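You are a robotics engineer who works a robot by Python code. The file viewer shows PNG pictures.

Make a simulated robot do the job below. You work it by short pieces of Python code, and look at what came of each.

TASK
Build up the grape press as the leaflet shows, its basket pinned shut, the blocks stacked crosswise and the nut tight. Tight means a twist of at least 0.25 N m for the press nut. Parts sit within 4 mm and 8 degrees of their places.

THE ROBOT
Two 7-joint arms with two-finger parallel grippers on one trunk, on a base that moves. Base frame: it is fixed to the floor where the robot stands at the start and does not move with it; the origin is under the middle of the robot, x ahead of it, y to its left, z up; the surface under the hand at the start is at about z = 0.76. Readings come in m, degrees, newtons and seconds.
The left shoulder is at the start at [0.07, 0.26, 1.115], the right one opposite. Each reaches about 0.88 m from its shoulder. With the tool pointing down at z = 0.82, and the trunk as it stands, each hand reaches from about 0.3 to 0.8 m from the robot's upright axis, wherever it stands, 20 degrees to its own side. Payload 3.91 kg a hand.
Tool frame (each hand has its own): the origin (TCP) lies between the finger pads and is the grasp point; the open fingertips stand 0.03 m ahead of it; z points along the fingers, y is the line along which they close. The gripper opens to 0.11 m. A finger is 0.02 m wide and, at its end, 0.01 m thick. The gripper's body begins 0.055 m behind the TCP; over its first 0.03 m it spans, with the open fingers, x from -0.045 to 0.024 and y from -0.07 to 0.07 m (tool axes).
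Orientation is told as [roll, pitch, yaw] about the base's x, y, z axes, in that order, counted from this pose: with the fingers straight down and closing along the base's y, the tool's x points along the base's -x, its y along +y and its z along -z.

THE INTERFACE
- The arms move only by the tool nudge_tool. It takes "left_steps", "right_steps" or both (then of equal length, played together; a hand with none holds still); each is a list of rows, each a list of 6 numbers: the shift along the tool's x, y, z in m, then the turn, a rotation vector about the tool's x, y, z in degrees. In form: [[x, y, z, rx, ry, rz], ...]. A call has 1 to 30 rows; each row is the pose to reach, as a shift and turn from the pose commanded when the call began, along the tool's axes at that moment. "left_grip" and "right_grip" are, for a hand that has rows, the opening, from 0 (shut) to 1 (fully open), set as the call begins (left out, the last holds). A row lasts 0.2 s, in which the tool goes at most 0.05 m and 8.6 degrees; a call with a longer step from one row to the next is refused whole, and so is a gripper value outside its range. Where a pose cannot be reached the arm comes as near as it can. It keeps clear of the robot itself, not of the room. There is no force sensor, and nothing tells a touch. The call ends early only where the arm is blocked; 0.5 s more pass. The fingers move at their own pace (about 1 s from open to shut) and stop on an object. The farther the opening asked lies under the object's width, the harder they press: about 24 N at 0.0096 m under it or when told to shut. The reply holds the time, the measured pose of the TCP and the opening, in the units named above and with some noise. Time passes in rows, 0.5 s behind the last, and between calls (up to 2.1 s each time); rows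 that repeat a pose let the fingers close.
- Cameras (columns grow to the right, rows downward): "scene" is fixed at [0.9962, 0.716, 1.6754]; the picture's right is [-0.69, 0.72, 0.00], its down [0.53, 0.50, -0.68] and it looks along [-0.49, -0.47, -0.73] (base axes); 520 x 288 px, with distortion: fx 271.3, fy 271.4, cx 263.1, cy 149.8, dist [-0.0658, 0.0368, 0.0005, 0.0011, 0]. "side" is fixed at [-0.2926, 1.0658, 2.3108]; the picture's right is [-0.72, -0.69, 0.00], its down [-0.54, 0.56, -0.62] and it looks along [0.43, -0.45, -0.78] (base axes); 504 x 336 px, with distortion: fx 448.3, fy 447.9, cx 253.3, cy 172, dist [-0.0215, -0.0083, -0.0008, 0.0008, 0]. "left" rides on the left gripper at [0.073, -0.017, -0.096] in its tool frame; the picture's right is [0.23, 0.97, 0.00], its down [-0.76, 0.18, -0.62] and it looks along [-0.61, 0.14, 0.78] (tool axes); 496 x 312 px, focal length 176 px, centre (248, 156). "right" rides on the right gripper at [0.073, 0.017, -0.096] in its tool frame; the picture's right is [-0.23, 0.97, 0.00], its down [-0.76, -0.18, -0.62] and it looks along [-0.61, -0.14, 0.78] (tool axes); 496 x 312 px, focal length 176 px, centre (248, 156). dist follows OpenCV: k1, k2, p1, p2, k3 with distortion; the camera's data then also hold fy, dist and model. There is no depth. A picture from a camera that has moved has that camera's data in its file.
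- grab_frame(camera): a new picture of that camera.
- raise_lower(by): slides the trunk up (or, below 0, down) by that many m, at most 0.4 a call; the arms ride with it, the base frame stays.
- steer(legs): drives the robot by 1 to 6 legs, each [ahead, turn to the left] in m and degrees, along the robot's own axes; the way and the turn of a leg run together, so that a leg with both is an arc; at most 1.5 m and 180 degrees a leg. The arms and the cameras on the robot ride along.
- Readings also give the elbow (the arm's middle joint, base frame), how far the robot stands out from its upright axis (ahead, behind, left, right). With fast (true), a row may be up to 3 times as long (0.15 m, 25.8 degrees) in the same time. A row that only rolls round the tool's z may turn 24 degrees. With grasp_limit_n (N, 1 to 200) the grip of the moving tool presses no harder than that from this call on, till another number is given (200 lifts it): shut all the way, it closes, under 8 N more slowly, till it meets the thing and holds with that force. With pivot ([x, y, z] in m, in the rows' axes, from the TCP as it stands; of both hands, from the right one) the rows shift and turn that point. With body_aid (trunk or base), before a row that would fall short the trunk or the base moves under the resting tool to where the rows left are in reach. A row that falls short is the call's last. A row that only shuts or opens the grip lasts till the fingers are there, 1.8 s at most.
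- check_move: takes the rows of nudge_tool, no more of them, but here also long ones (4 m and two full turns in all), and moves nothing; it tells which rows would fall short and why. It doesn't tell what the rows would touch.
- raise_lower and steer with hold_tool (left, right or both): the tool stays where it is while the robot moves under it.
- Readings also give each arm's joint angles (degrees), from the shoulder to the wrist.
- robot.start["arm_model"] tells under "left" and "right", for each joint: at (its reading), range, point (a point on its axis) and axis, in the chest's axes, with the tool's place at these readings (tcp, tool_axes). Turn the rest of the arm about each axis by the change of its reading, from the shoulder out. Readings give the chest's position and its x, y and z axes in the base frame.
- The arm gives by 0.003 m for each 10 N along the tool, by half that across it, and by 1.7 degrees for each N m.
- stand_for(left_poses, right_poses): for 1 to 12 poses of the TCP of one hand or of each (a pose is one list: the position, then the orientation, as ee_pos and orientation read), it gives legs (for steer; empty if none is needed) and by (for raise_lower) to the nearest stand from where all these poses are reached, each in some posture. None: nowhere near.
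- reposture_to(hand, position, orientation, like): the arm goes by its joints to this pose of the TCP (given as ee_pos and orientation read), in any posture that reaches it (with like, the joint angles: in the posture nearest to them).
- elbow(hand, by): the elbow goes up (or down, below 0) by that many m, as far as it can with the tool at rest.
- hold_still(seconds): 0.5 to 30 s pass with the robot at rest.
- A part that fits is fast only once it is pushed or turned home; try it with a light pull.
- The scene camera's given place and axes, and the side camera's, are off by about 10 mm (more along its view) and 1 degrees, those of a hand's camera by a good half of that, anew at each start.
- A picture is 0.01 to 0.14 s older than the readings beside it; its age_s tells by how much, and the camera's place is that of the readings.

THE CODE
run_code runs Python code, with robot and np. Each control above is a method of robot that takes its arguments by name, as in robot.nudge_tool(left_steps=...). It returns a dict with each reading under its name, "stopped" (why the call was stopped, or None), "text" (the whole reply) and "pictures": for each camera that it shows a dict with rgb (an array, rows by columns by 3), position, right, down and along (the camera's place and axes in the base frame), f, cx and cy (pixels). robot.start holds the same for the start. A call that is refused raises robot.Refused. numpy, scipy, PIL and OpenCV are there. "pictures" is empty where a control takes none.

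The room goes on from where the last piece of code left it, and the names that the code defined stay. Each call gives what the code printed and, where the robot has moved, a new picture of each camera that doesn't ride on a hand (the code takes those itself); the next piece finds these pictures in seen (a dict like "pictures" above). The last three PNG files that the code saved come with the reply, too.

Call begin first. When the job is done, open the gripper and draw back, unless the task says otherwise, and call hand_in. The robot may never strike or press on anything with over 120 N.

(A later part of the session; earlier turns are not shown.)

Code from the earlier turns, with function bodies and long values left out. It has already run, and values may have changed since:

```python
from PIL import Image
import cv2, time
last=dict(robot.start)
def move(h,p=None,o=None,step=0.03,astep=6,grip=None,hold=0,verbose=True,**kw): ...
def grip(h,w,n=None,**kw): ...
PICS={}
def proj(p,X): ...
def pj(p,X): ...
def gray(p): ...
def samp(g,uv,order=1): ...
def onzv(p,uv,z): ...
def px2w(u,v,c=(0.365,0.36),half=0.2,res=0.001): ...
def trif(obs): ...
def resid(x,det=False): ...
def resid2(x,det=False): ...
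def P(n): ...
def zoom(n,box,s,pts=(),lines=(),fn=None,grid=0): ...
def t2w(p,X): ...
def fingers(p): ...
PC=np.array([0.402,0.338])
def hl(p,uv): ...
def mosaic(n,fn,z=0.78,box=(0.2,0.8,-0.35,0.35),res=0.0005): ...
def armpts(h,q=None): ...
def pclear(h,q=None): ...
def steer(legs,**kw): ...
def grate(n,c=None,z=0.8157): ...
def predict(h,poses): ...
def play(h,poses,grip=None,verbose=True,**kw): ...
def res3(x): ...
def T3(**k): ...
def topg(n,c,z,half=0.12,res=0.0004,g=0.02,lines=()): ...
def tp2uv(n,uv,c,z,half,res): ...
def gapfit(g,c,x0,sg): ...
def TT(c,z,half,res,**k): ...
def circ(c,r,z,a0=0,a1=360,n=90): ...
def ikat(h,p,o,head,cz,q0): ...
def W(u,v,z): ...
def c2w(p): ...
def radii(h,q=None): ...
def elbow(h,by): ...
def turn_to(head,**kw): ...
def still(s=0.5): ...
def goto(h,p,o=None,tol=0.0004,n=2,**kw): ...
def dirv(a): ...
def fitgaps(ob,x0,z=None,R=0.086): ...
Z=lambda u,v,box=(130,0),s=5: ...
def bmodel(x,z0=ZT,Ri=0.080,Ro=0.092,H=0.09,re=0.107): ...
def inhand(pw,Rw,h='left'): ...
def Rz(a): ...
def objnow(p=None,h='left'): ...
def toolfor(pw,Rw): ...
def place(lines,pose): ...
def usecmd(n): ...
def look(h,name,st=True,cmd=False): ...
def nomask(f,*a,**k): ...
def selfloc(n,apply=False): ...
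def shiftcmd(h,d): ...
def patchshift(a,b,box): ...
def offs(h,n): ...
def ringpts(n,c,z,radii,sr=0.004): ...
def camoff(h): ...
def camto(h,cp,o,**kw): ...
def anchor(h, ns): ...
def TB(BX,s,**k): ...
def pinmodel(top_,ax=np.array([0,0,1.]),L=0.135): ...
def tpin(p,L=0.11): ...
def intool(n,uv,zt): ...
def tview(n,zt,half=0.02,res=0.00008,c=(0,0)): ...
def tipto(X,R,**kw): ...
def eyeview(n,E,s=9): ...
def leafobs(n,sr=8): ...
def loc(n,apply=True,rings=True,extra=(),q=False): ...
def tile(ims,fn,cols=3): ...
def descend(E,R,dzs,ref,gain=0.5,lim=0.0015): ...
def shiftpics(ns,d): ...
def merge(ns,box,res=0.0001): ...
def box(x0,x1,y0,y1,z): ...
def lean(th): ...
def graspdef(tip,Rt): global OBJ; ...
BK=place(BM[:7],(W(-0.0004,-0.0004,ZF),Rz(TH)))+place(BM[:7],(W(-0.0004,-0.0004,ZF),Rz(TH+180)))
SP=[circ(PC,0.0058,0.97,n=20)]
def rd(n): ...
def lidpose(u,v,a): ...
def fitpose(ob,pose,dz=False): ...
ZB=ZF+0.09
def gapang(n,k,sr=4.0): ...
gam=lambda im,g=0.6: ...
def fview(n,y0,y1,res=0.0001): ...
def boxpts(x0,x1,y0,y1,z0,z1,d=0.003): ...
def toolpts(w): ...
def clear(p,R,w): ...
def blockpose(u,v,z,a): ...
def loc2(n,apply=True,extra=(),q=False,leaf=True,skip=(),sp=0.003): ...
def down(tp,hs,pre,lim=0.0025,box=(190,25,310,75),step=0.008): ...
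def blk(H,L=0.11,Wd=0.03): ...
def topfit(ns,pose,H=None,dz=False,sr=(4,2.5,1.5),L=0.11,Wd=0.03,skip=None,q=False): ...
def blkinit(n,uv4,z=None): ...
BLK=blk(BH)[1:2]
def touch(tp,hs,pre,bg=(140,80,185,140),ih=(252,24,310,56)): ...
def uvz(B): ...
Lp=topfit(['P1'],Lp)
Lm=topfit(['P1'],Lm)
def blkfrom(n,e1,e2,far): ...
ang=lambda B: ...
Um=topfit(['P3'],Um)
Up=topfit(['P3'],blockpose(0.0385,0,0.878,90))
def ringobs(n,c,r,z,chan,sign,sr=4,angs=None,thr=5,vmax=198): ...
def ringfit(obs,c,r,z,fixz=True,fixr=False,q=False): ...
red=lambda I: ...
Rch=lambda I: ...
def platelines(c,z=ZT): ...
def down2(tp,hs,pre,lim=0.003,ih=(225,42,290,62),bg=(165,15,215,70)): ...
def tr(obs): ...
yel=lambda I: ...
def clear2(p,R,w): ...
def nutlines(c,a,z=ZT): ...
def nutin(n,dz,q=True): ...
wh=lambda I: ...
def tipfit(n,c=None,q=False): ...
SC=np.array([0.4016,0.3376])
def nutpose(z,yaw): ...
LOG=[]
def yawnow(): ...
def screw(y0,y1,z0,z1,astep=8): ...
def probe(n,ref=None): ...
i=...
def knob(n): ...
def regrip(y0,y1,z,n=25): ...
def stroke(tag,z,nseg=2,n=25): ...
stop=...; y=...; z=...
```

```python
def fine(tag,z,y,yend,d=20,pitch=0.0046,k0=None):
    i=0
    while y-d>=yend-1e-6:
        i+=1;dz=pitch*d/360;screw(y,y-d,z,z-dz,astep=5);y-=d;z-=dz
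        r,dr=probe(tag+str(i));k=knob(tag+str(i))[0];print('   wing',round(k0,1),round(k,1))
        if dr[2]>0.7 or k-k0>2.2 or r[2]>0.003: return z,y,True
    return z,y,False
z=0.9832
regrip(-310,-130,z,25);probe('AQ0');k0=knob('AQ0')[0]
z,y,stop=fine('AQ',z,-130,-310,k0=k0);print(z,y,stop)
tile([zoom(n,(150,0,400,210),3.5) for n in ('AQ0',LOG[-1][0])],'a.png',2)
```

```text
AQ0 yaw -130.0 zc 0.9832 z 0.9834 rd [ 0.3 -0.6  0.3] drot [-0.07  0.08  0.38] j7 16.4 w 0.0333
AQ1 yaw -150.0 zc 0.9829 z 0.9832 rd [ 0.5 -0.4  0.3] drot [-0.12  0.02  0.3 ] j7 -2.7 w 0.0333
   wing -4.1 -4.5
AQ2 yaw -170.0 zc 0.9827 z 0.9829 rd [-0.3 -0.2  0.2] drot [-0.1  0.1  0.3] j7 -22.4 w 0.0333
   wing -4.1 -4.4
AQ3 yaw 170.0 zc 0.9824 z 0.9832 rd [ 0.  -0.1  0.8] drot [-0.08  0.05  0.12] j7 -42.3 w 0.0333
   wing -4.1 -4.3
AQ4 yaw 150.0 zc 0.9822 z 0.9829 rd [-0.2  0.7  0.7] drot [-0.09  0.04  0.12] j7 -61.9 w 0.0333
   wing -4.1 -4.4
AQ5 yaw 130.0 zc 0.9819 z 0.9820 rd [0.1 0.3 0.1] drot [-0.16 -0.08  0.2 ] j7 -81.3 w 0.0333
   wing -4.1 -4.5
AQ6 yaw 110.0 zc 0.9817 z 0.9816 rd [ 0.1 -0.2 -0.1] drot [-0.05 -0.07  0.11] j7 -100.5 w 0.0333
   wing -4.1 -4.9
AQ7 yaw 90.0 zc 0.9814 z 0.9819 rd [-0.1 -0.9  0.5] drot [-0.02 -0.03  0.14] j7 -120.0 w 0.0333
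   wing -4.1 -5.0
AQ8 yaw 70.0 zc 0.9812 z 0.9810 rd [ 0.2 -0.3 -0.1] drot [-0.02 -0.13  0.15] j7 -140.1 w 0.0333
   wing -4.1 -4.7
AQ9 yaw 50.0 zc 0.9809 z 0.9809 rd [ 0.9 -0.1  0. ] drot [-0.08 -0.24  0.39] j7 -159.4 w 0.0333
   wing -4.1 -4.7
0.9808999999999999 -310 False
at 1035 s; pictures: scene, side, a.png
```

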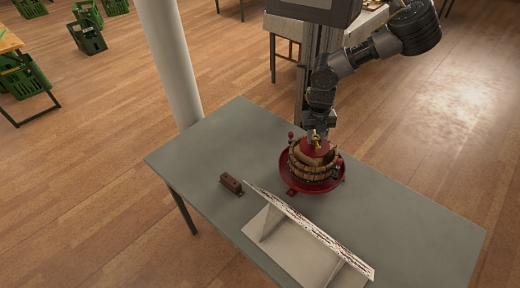

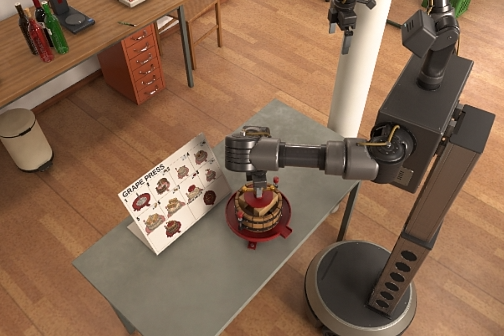

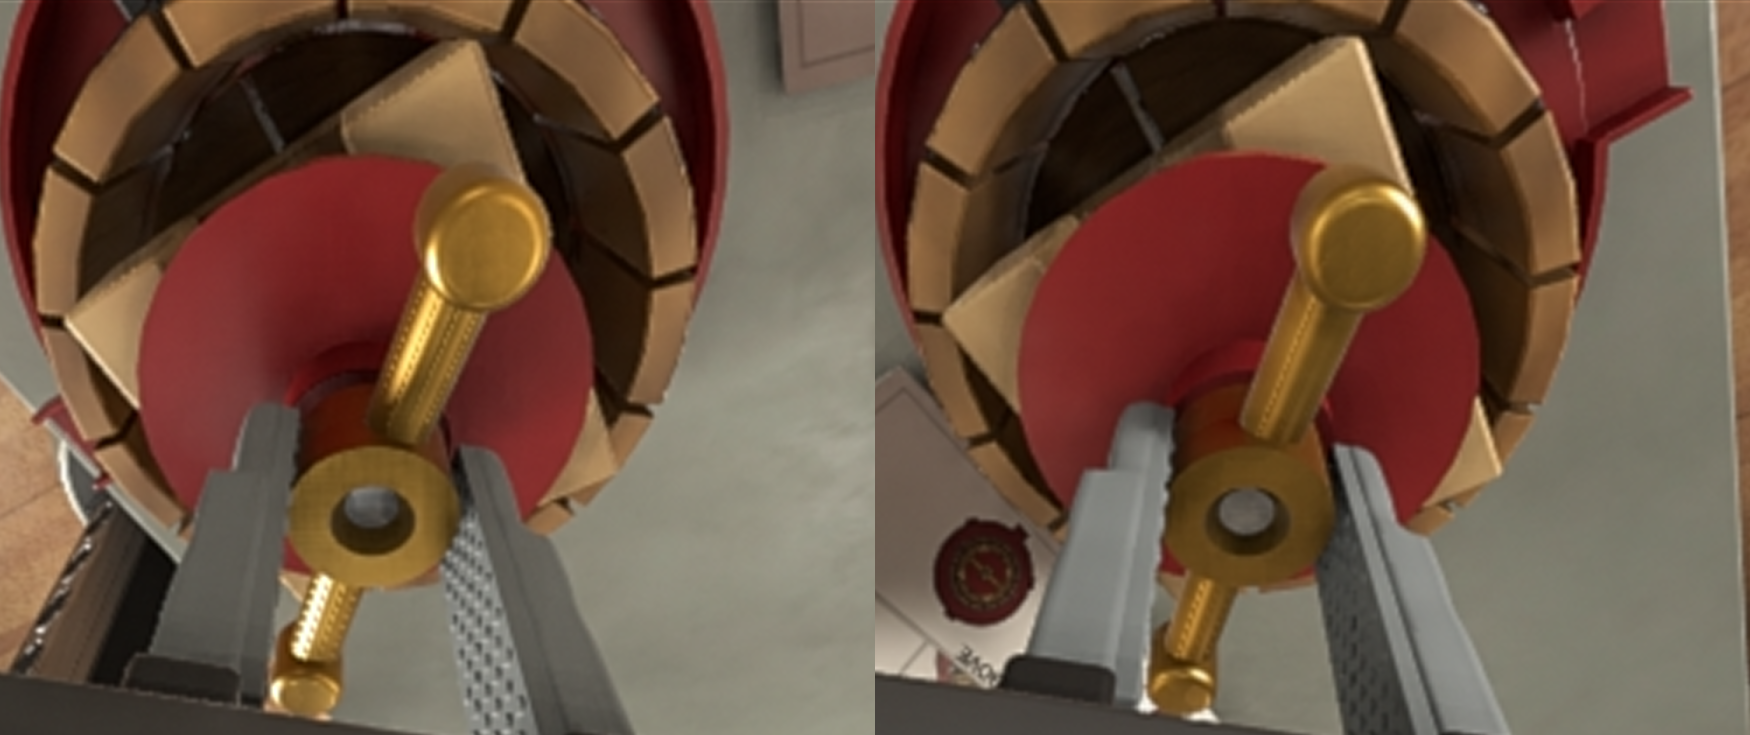

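```python
z=0.9811
regrip(-310,-130,z,25);probe('AR0');k0=knob('AR0')[0]
z,y,stop=fine('AR',z,-130,-310,d=12,k0=k0);print(z,y,stop)
tile([zoom(n,(150,0,400,210),3.5) for n in ('AR0',LOG[-1][0])],'a.png',2)
```

```text
AR0 yaw -130.0 zc 0.9811 z 0.9804 rd [ 0.7 -1.2 -0.7] drot [-0.12  0.13 -0.02] j7 15.6 w 0.0335
AR1 yaw -142.0 zc 0.9809 z 0.9803 rd [ 0.  -1.5 -0.6] drot [-0.14  0.18  0.13] j7 3.9 w 0.0335
   wing -4.5 -4.8
AR2 yaw -154.0 zc 0.9808 z 0.9800 rd [ 0.2 -0.7 -0.8] drot [-0.17  0.21  0.04] j7 -7.5 w 0.0335
   wing -4.5 -4.8
AR3 yaw -166.0 zc 0.9806 z 0.9798 rd [ 0.3 -1.3 -0.9] drot [-0.11  0.11  0.11] j7 -19.2 w 0.0335
   wing -4.5 -4.8
AR4 yaw -178.0 zc 0.9805 z 0.9798 rd [ 0.3 -1.  -0.6] drot [-0.1   0.09  0.24] j7 -30.9 w 0.0335
   wing -4.5 -4.7
AR5 yaw 170.0 zc 0.9803 z 0.9803 rd [-0.1 -0.3  0. ] drot [-0.1   0.09  0.67] j7 -42.2 w 0.0335
   wing -4.5 -4.6
AR6 yaw 158.0 zc 0.9802 z 0.9801 rd [-0.5 -1.  -0.1] drot [-0.06 -0.09  0.95] j7 -53.7 w 0.0336
   wing -4.5 -4.1
0.9801799999999999 -202 True
at 1054 s; pictures: scene, side, a.png
```

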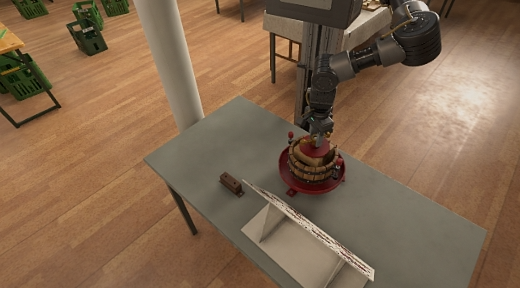

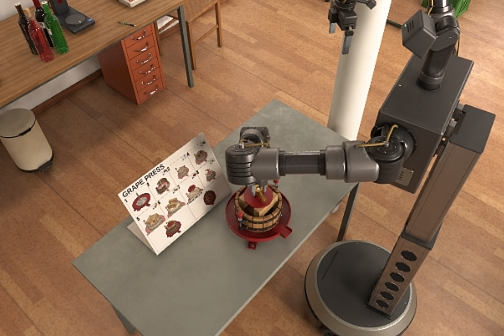

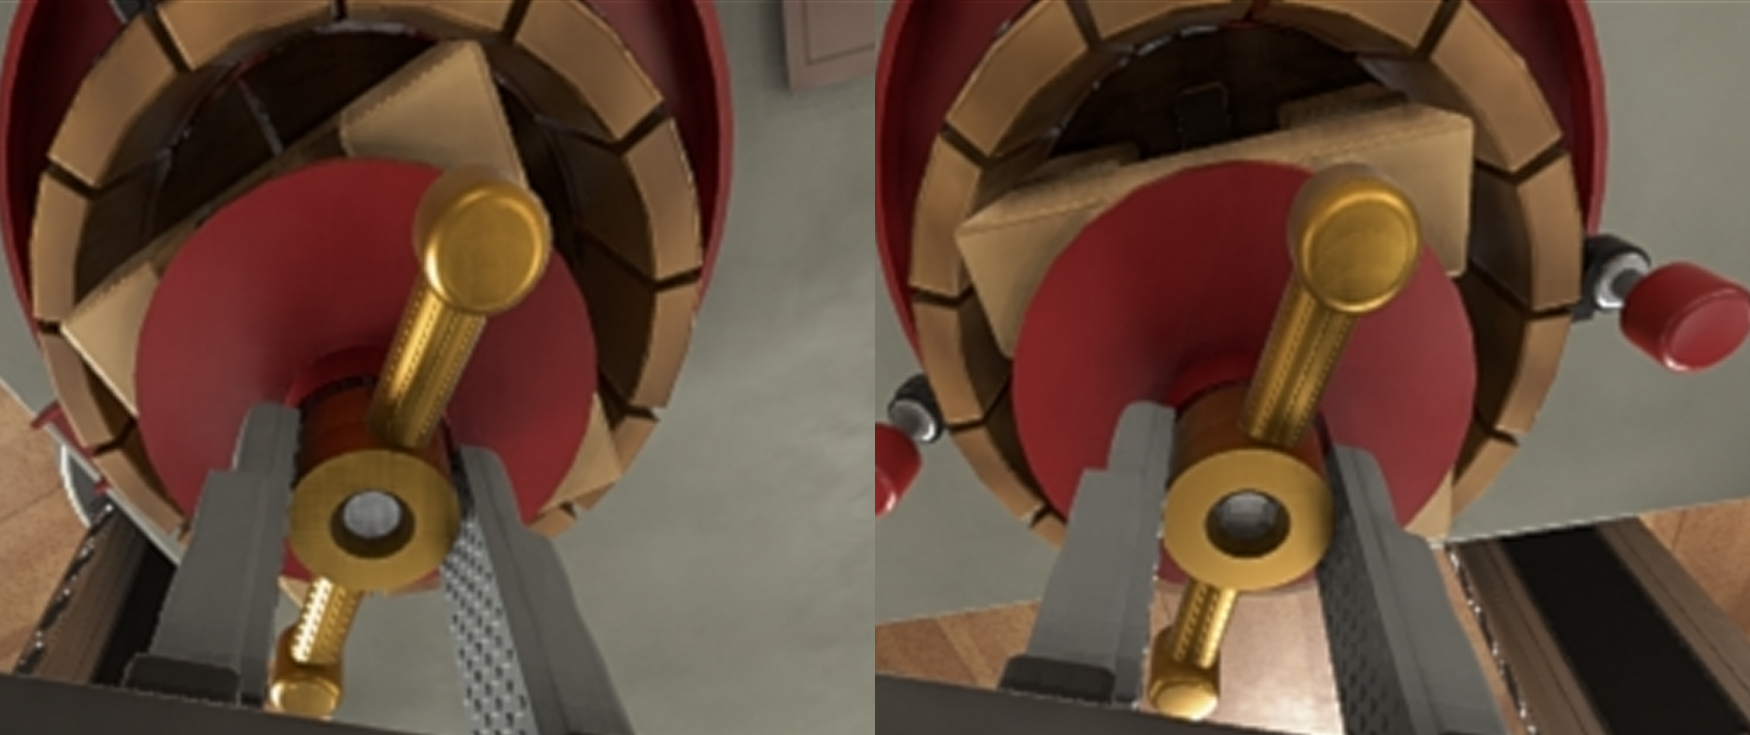

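```python
def scenerot(a,b,z=ZB):
    # turn of the camera about the spindle between two pictures, from the basket's stave gaps
    out=[]
    for k in range(14):
        ga,gb=gapang(a,k),gapang(b,k)
        if ga and gb: out.append((k,round(ga[0]-gb[0],2)))
    return out
probe('AS0');o0=list(last['left_orientation']);j0=list(last['left_joint angles'])
grip('left',0.05,verbose=False);probe('AS1');o1=list(last['left_orientation']);j1=list(last['left_joint angles'])
print(o0,o1,np.round(np.array(j1)-j0,1));print(knob('AS0'),knob('AS1'))
print(scenerot('AS0','AS1'))
for n in ['AS0','AS1']: loc2(n,apply=False,leaf=False)
tile([zoom(n,(150,0,400,210),3.5) for n in ('AS0','AS1')],'a.png',2)
```

```text
AS0 yaw 158.0 zc 0.9802 z 0.9801 rd [-0.5 -1.  -0.1] drot [-0.07 -0.1   0.9 ] j7 -53.8 w 0.0336
AS1 yaw 158.0 zc 0.9802 z 0.9794 rd [-1.5  1.  -0.8] drot [-0.17 -0.13  0.29] j7 -54.1 w 0.0497
[0.0, 0.1, 158.9] [0.1, 0.2, 158.3] [ 0.   0.  -0.1  0.1  0.1 -0.1 -0.3]
(-4.104394665353661, 22.791660967692454) (-3.7363242439222275, 23.015694264479134)
[(0, np.float64(-0.97)), (1, np.float64(-0.81)), (5, np.float64(-0.08)), (6, np.float64(-0.02)), (7, np.float64(-0.1)), (13, np.float64(-0.97))]
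AS0 true-assumed mm [-0.46  0.9   0.28] deg [ 0.02 -0.1   0.52] n 0 gaps [0, 1, 5, 6, 7, 8, 13] [ 0.   0.1 -0.1 -0.1  0.1  0.  -0.4]
AS1 true-assumed mm [-1.07  1.16  0.45] deg [-0.01 -0.09  0.04] n 0 gaps [0, 1, 5, 6, 7, 13] [ 0.1  0.1 -0.1 -0.1  0.2 -0.4]
at 1056 s; pictures: scene, side, a.png
```

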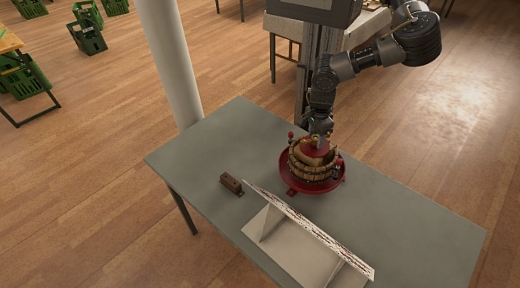

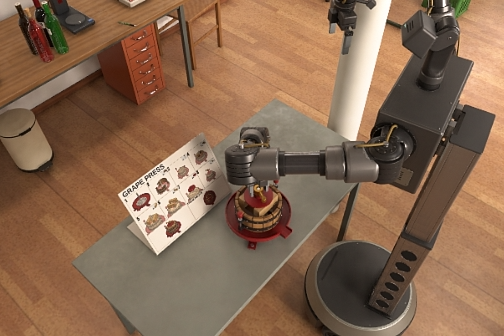

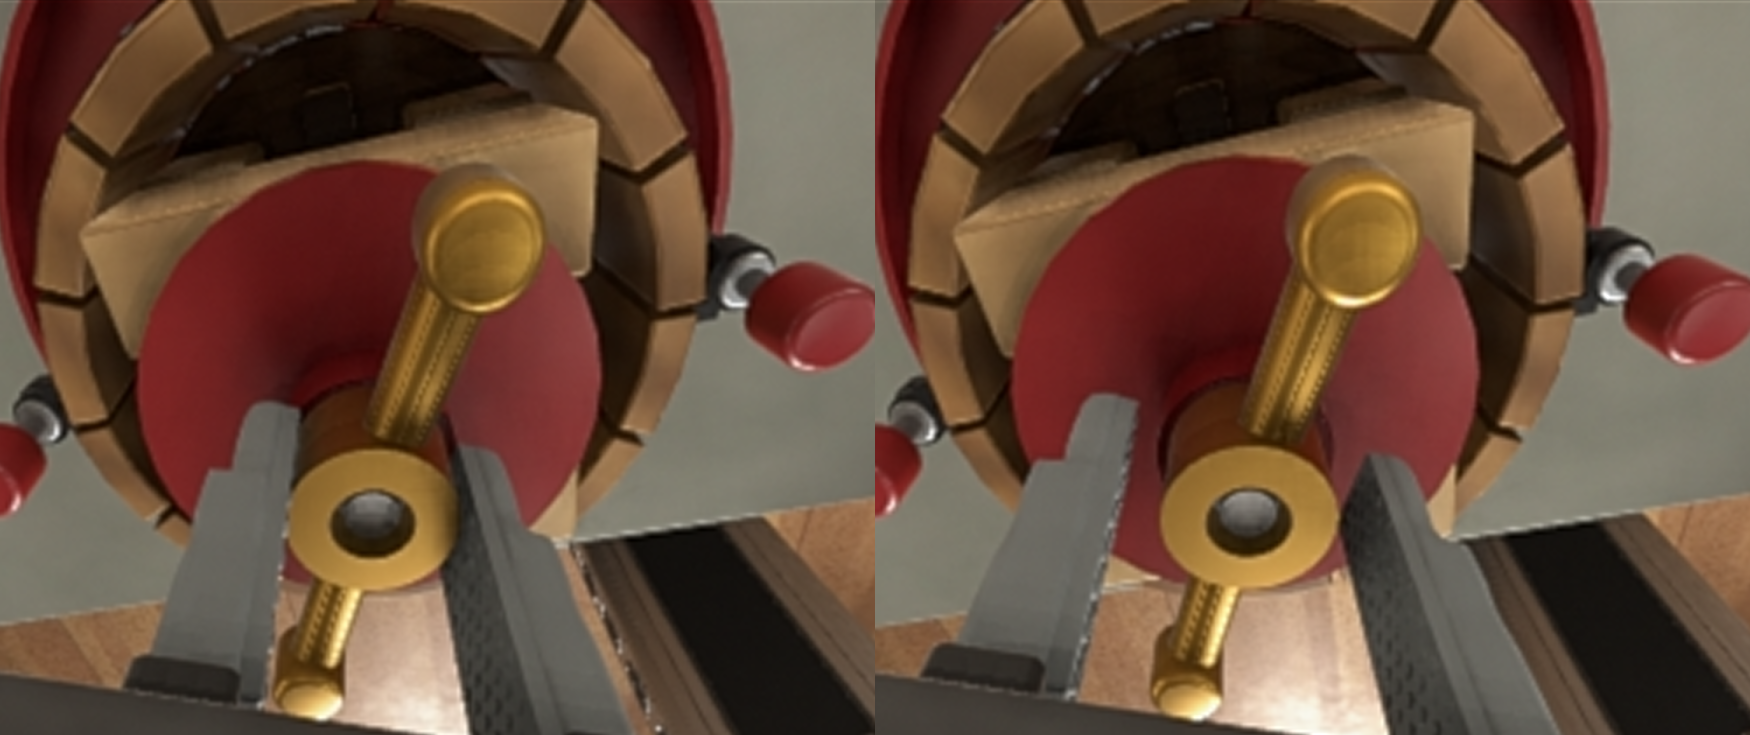

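```python
grip('left',0.0,n=35,verbose=False);probe('AT0');k0=knob('AT0')[0];x0=loc2('AT0',apply=False,leaf=False)
for i in range(1,6):
    screw(y,y-5,z,z-0.00005,astep=2.5);y-=5;z-=0.00005
    n='AT%d'%i;r,dr=probe(n);x=loc2(n,apply=False,leaf=False,q=True);k=knob(n)[0];print('  lag by picture',np.degrees(x[5]).round(2),'wing',round(k-k0,1))
    if dr[2]>1.3 or k-k0>3: break
zoom(n,(150,0,400,210),3.5,fn='a.png');
```

```text
AT0 yaw 158.0 zc 0.9802 z 0.9794 rd [-1.3  1.  -0.8] drot [-0.16 -0.13  0.35] j7 -54.1 w 0.0338
AT0 true-assumed mm [-0.86  1.16  0.39] deg [ 0.   -0.1   0.06] n 0 gaps [0, 1, 5, 6, 7, 8, 13] [ 0.   0.1 -0.1 -0.1  0.1  0.  -0.4]
AT1 yaw 153.0 zc 0.9801 z 0.9794 rd [ 0.1  0.1 -0.7] drot [ 0.04 -0.02  0.66] j7 -57.9 w 0.0335
  lag by picture 0.35 wing 4.5
at 1059 s; pictures: scene, side, a.png
```

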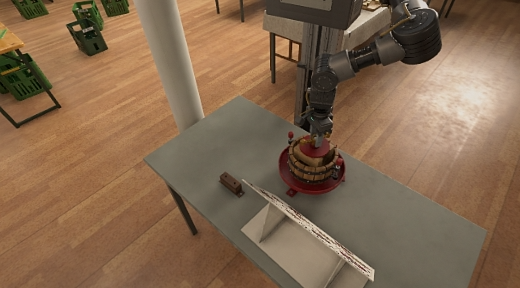

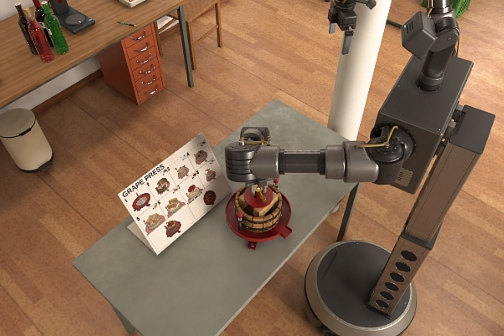

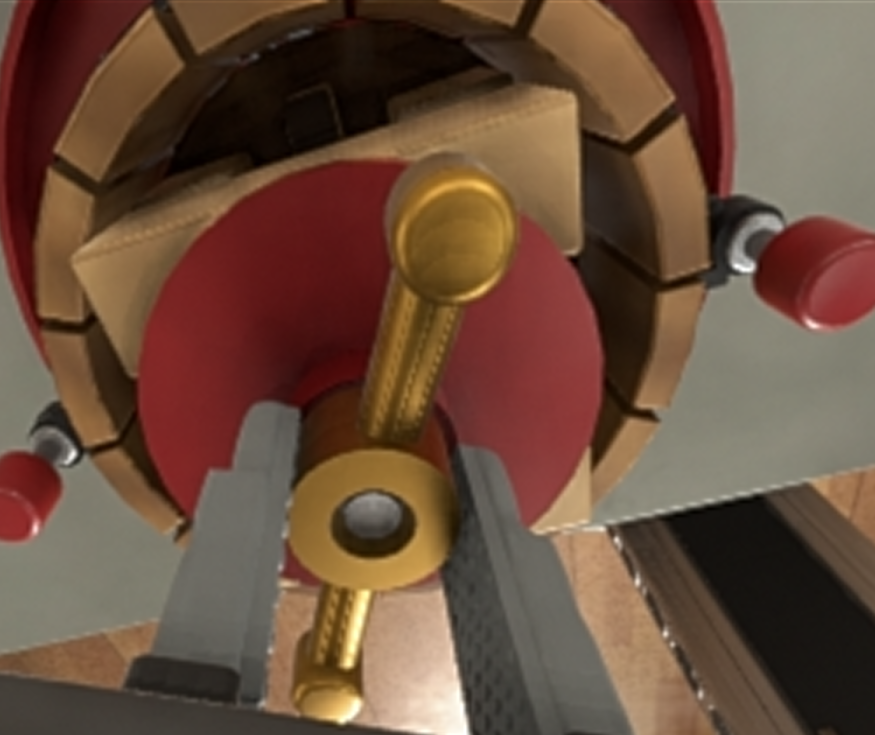

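```python
def knob2(n,g0):
    p=P(n);m,R=PICS[n]['tool'];rgb=p['rgb'].astype(float)
    aa=g0+np.arange(-22,22.01,0.1);rr=np.linspace(0.049,0.055,4)
    X=np.stack([SC[0]+rr[:,None]*np.cos(np.radians(aa)),SC[1]+rr[:,None]*np.sin(np.radians(aa)),np.full((4,len(aa)),0.968)],-1)
    uv,_=pj(p,X);g=np.nan_to_num(samp((rgb[...,1]-rgb[...,2])/(rgb[...,0]+10),uv));w=np.clip(g-0.12,0,0.12)
    return round(float(np.mean((w*aa).sum(1)/(w.sum(1)+1e-9))),1)
grip('left',0.056,verbose=False)
screw(y,y-40,z,z);y-=40
def step(n,d):
    global y
    if d: screw(y,y-d,z,z,astep=2);y-=d
    r,dr=probe(n);x=loc2(n,apply=False,leaf=False,q=True);print('  lag by picture',np.degrees(x[5]).round(2),'wing abs',knob2(n,-27));return dr[2],np.degrees(x[5])
b=[step('AU0',0),step('AU1',4),step('AU2',4)]
zoom('AU2',(130,0,400,210),3.8,fn='a.png');
```

```text
AU0 yaw 113.0 zc 0.9801 z 0.9791 rd [ 0.2  0.1 -1. ] drot [ 0.07 -0.01  0.34] j7 -97.1 w 0.0555
  lag by picture 0.31 wing abs -22.3
AU1 yaw 109.0 zc 0.9801 z 0.9790 rd [ 0.1  0.3 -1.1] drot [ 0.08 -0.03  0.17] j7 -101.3 w 0.0555
  lag by picture -0.05 wing abs -21.7
AU2 yaw 105.0 zc 0.9801 z 0.9802 rd [-0.1 -0.3  0.1] drot [ 0.06 -0.03  0.22] j7 -104.9 w 0.0555
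  lag by picture 0.04 wing abs -21.4
at 1064 s; pictures: scene, side, a.png
```

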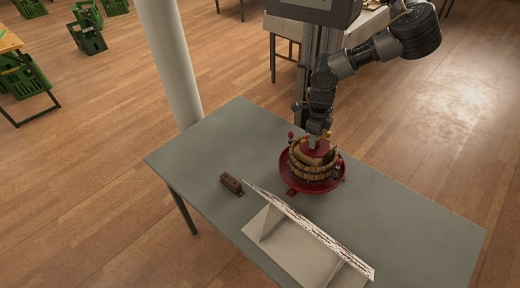

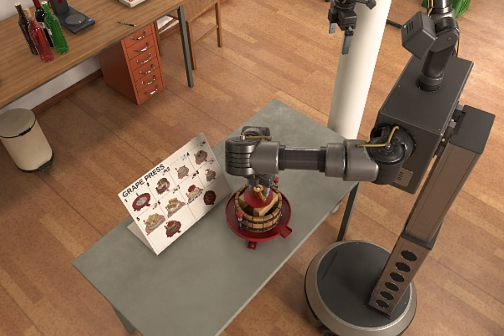

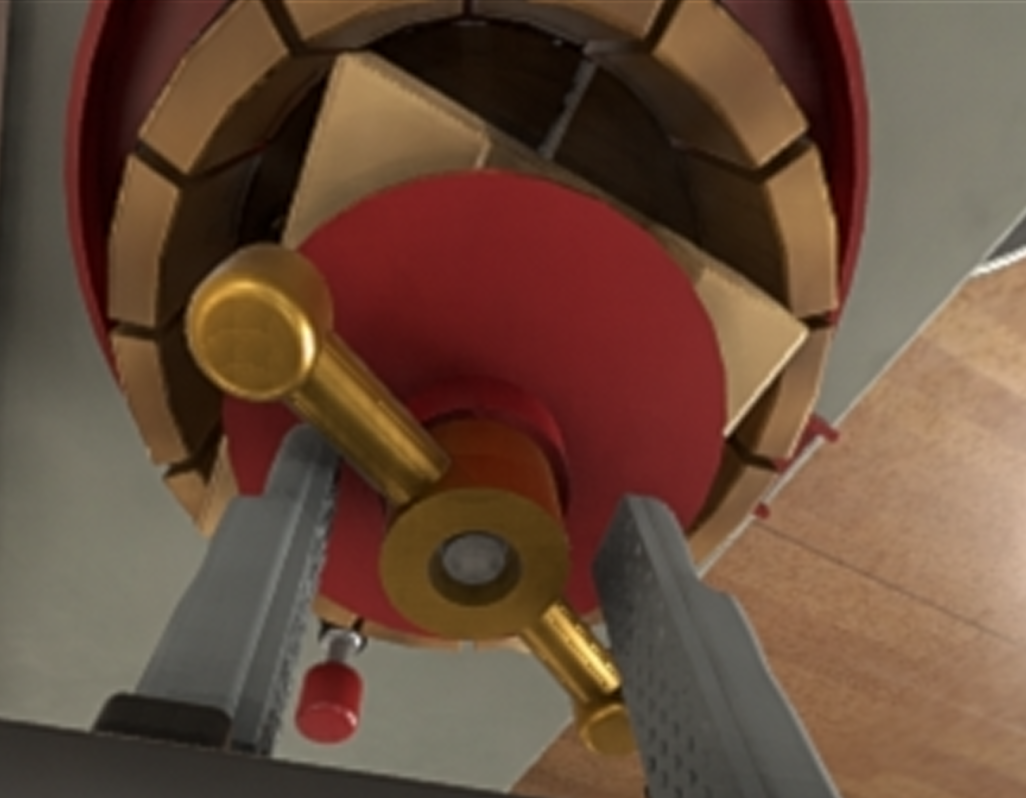

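```python
for i in range(3,14):
    a,bb=step('AU%d'%i,3)
    if (a-0.22+bb-0.05)/2>0.9: break
n='AU%d'%i
zoom(n,(130,0,400,210),3.8,fn='a.png');
```

```text
AU3 yaw 102.0 zc 0.9801 z 0.9793 rd [ 0.2 -0.5 -0.8] drot [ 0.01 -0.    0.41] j7 -107.8 w 0.0555
  lag by picture 0.13 wing abs -21.3
AU4 yaw 99.0 zc 0.9801 z 0.9792 rd [ 0.3  0.3 -0.9] drot [-0.05  0.15  0.26] j7 -111.0 w 0.0555
  lag by picture -0.03 wing abs -21.0
AU5 yaw 96.0 zc 0.9801 z 0.9792 rd [ 0.8  0.1 -0.9] drot [-0.06  0.04  0.89] j7 -113.2 w 0.0557
  lag by picture 0.71 wing abs -21.8
AU6 yaw 93.0 zc 0.9801 z 0.9790 rd [ 0.2 -0.1 -1.1] drot [-0.05  0.1   0.98] j7 -116.2 w 0.0561
  lag by picture 0.62 wing abs -23.2
AU7 yaw 90.0 zc 0.9801 z 0.9798 rd [ 1.   0.4 -0.4] drot [-0.26  0.13  1.05] j7 -119.1 w 0.0561
  lag by picture 1.08 wing abs -24.7
at 1070 s; pictures: scene, side, a.png
```

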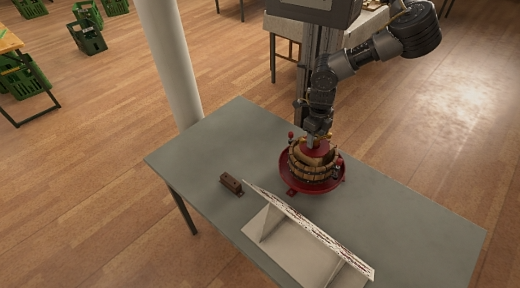

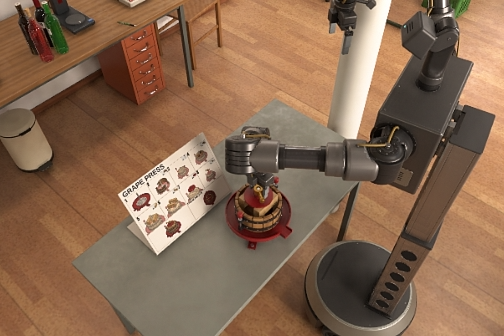

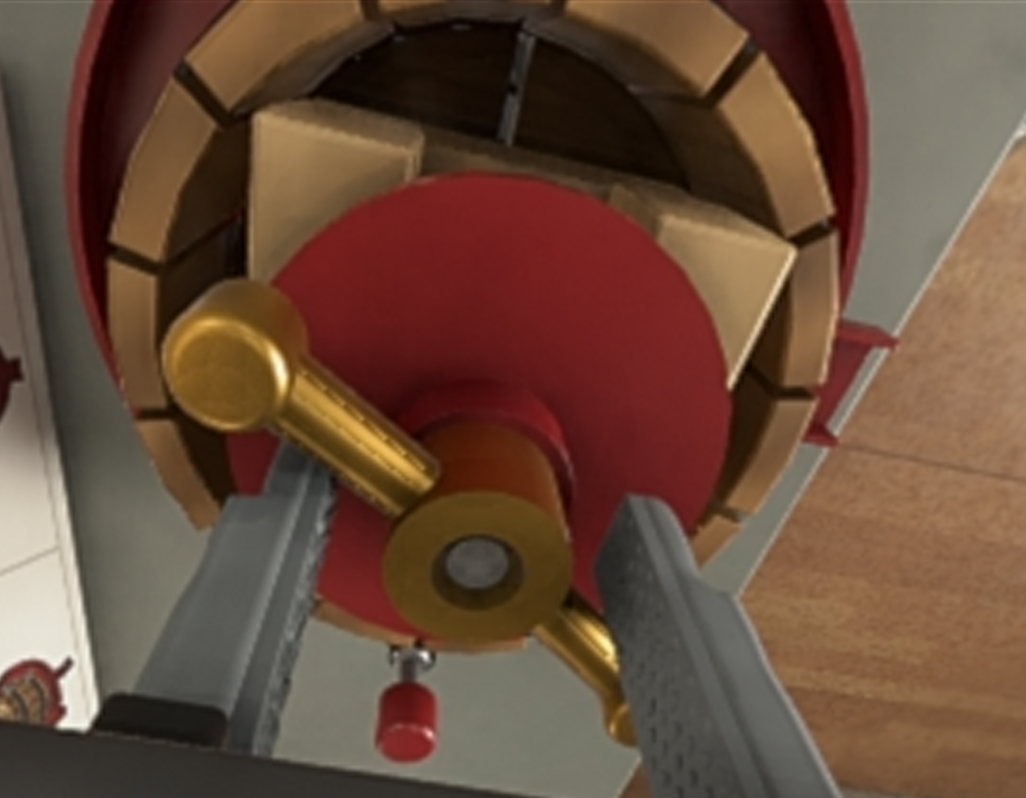

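```python
step('AV0',4)
step('AV1',0)
for i,d in enumerate([-4,-4,-4]):
    screw(y,y-d,z,z,astep=2);y-=d;step('AW%d'%i,0)
zoom('AW2',(130,0,400,210),3.8,fn='a.png');
```

```text
AV0 yaw 86.0 zc 0.9801 z 0.9791 rd [ 0.7 -0.2 -1. ] drot [-0.13 -0.12  1.04] j7 -123.5 w 0.0566
  lag by picture 1.09 wing abs -26.7
AV1 yaw 86.0 zc 0.9801 z 0.9790 rd [ 0.6 -0.2 -1.1] drot [-0.13 -0.17  0.91] j7 -123.6 w 0.0566
  lag by picture 1.03 wing abs -26.7
AW0 yaw 90.0 zc 0.9801 z 0.9802 rd [ 0.1 -0.1  0.1] drot [-0.14 -0.26  0.14] j7 -120.5 w 0.0553
  lag by picture 0.28 wing abs -26.2
AW1 yaw 94.0 zc 0.9801 z 0.9796 rd [ 0.   0.  -0.5] drot [-0.1 -0.1  0. ] j7 -116.9 w 0.0553
  lag by picture 0.15 wing abs -26.3
AW2 yaw 98.0 zc 0.9801 z 0.9805 rd [ 0.5 -0.5  0.4] drot [-0.18 -0.18  0.07] j7 -112.9 w 0.0553
  lag by picture -0.2 wing abs -27.0
at 1076 s; pictures: scene, side, a.png
```

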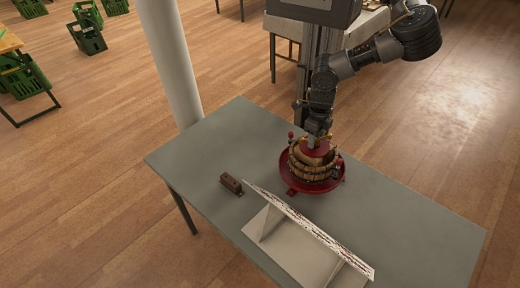

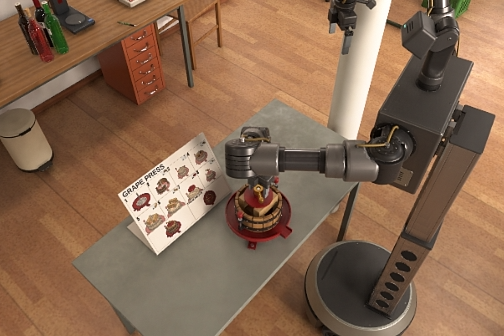

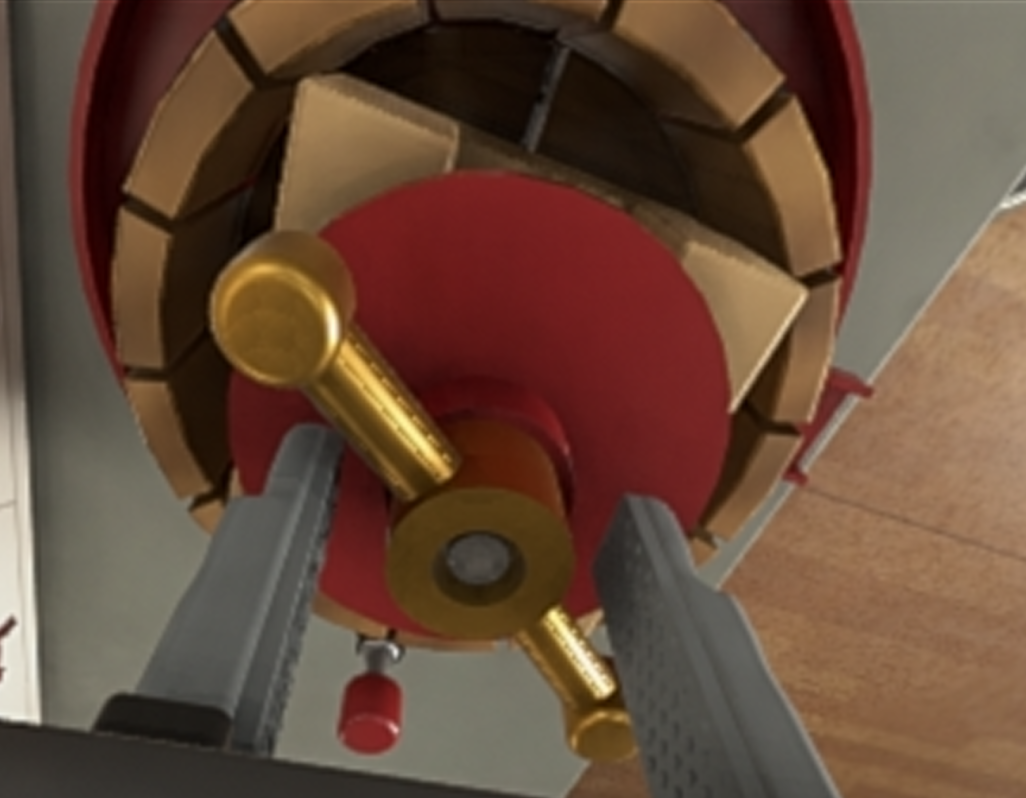

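```python
screw(y,y+20,z,z);y+=20
move('left',*nutpose(z+0.045,y),step=0.01,verbose=False)
move('left',*nutpose(1.06,y),step=0.02,grip=1.0)
move('left',[0.40,0.33,1.07],[0,0,-170])
move('left',[0.385,0.335,1.06],[0,14,-86.8]);look('left','F0',cmd=True);loc2('F0',leaf=False)
xd=ringfit(ringobs('F0',PC,0.056,0.93,red,-1,4,thr=15),PC,0.056,0.93)
move('left',[0.40,0.47,1.03],[0,-15,-86.8]);look('left','F1',cmd=True)
ims=[zoom('F0',(130,0,380,210),3.5,lines=BK+place(BLK,Um)+place(BLK,Up)+place(BLK,Lp)+place(BLK,Lm)),zoom('F1',(130,0,380,210),3.5)]
tile(ims,'a.png',2)
```

```text
left t 1079.6 pos [0.4011 0.3382 1.0586] ori [ -0.1   0.1 118.1] w 0.1095 q [95.2, 32.4, -114.8, 112.1, -67.8, -4.1, -87.7] err mm [-0.7  0.3 -1.4] stop None
left t 1082.4 pos [0.4001 0.3297 1.0709] ori [   0.2    0.2 -169.7] w 0.1095 q [96.1, 31.7, -113.6, 113.7, -69.1, -3.4, -13.2] err mm [ 0.1 -0.3  0.9] stop None
left t 1086.5 pos [0.3852 0.3361 1.0596] ori [  0.2  13.7 -86.6] w 0.1095 q [100.0, 20.7, -123.7, 115.9, -72.6, -6.3, 82.1] err mm [ 0.2  1.1 -0.4] stop None
F0 true-assumed mm [ 0.96 -0.31  0.12] deg [0.01 0.2  0.16] n 0 gaps [0, 1, 3, 4, 5, 6, 7, 8, 9, 10, 11, 12, 13] [ 0.4  0.3 -0.1 -0.2 -0.2  0.1  0.4  0.1 -0.  -0.1 -0.2 -0.1 -0. ]
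c [0.4015 0.3374] r 0.0567 z 0.93 n 35 mad 0.22
left t 1088.7 pos [0.4002 0.4704 1.0303] ori [  0.2 -14.7 -86.8] w 0.1095 q [95.6, 50.4, -123.6, 95.7, -52.0, 13.1, 35.0] err mm [0.2 0.4 0.3] stop None
at 1089 s; pictures: scene, side, a.png
```

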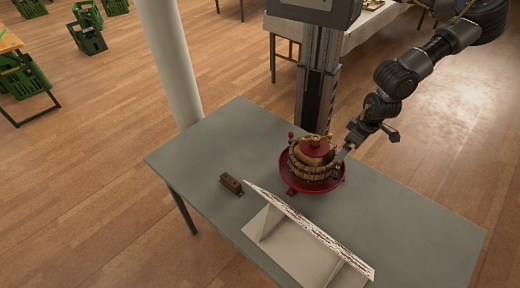

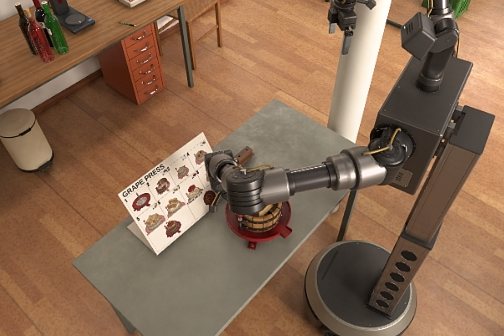

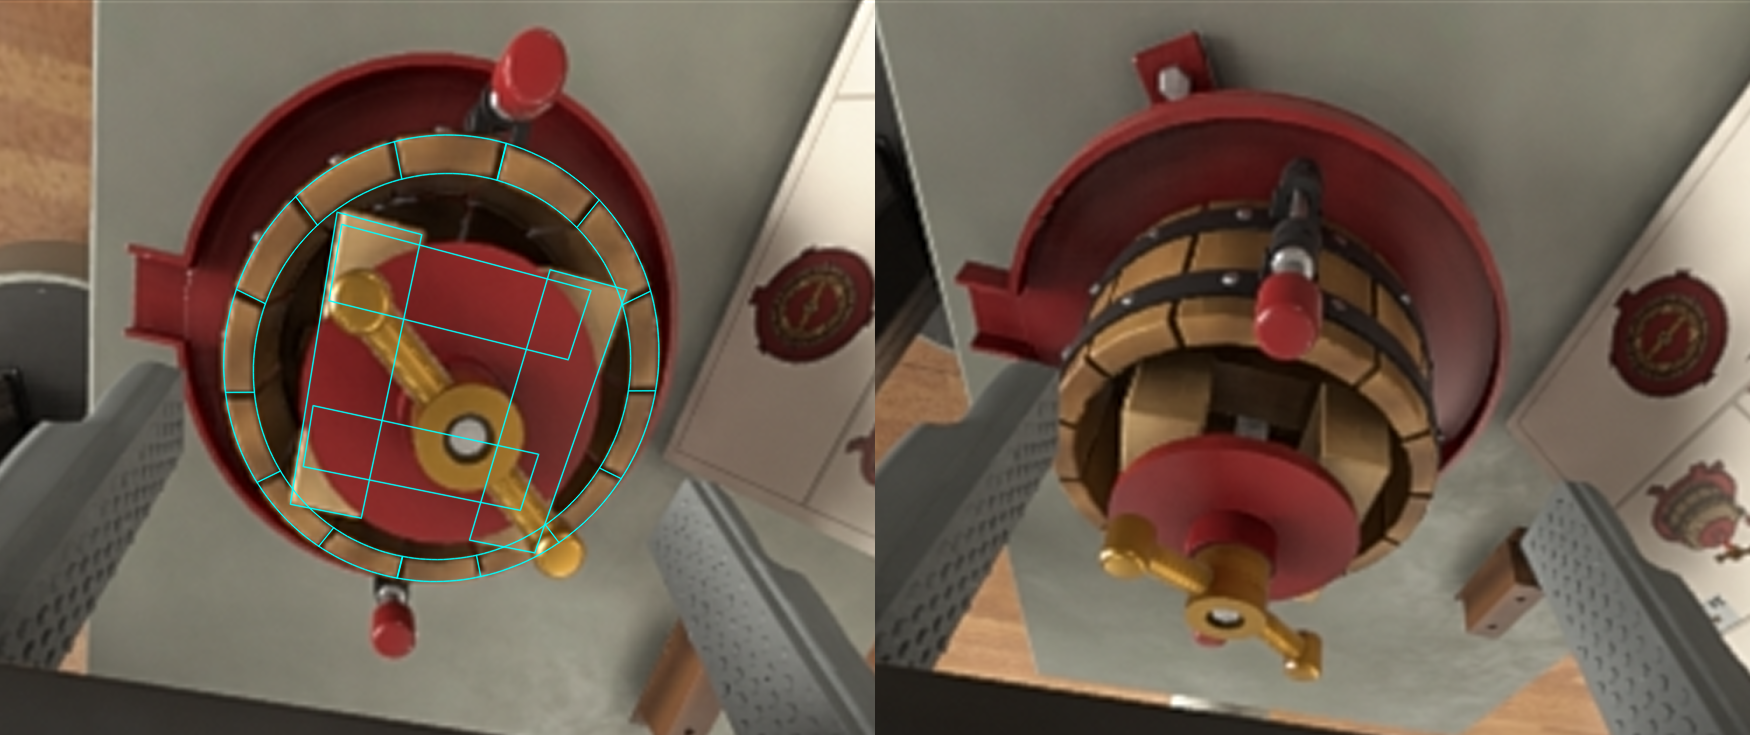

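```python
move('left',[0.39,0.52,1.02],[0,-28,-86.8])
move('left',[0.39,0.52,0.96],[0,-33,-86.8],step=0.015);look('left','F2',cmd=True)
c=proj(P('F2'),np.r_[PC,0.90])[0];b=(int(c[0])-70,int(c[1])-70,int(c[0])+70,int(c[1])+70)
im=gam(zoom('F2',b,7),0.75)[::-1,::-1];Image.fromarray(np.ascontiguousarray(im)).save('a.png')
```

```text
left t 1090.9 pos [0.3892 0.5183 1.0194] ori [  0.1 -27.9 -86.8] w 0.1095 q [91.4, 54.9, -123.7, 81.9, -48.0, 31.6, 21.0] err mm [-0.8 -1.7 -0.6] stop None
left t 1092.1 pos [0.3906 0.5194 0.9595] ori [ -0.3 -33.  -86.5] w 0.1095 q [80.9, 50.9, -122.8, 70.5, -41.3, 38.8, 17.0] err mm [ 0.6 -0.6 -0.5] stop None
at 1093 s; pictures: scene, side, a.png
```

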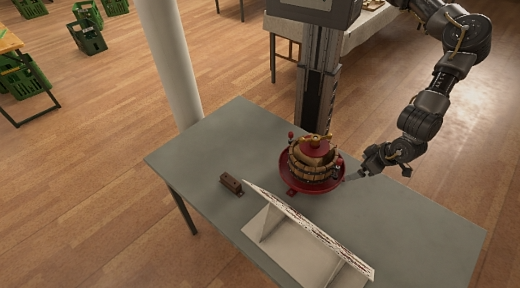

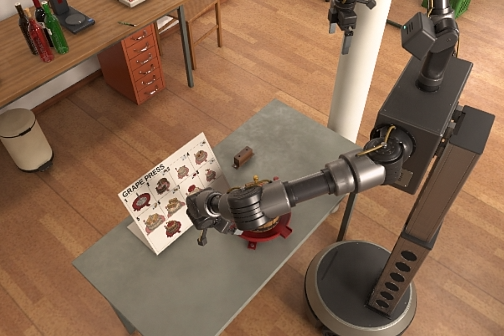

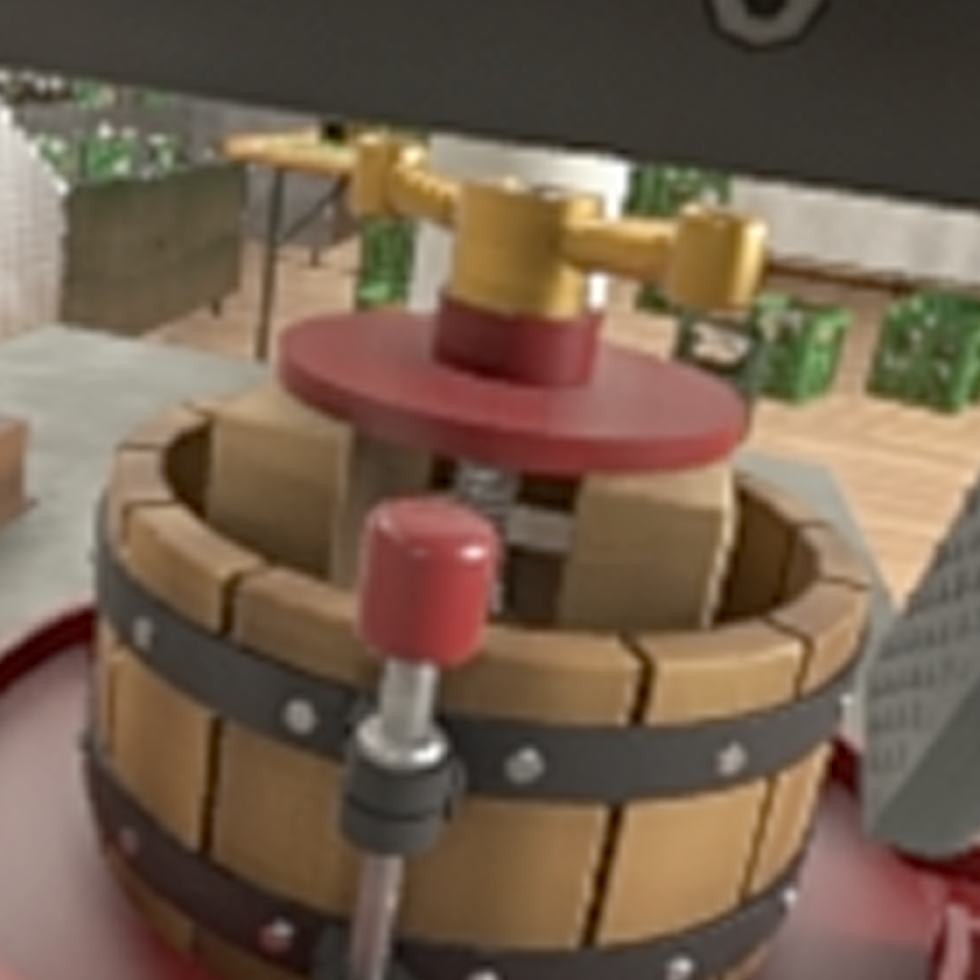

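```python
move('left',[0.37,0.54,1.05],[0,-20,-86.8])
move('left',[0.28,0.52,1.16],[0,0,-86.8])
still(2.0)
print(last['left_gripper_width'],last['right_gripper_width'],last['right_ee_pos'],last['left_ee_pos'])
ims=[]
for cam in('scene','side'):
    p=robot.grab_frame(camera=cam)['pictures'][cam];ims.append(cv2.resize(p['rgb'],None,fx=1.8,fy=1.8,interpolation=cv2.INTER_CUBIC))
for cam in('scene','side'): ims.append(cv2.resize(robot.start['pictures'][cam]['rgb'],None,fx=1.8,fy=1.8,interpolation=cv2.INTER_CUBIC))
tile(ims,'a.png',2)
```

```text
left t 1094.0 pos [0.3679 0.5393 1.0495] ori [  0.1 -20.1 -86.6] w 0.1095 q [97.3, 59.2, -122.9, 89.4, -56.0, 22.8, 21.5] err mm [-2.1 -0.7 -0.5] stop None
left t 1095.6 pos [0.2809 0.52   1.1588] ori [  0.3  -0.1 -86.5] w 0.1095 q [120.3, 67.6, -122.7, 124.9, -79.9, 6.5, 44.4] err mm [ 0.9  0.  -1.2] stop None
0.1095 0.11 [0.4006, -0.0425, 1.4525] [0.2807, 0.5197, 1.1588]
at 1098 s; pictures: scene, side, a.png
```

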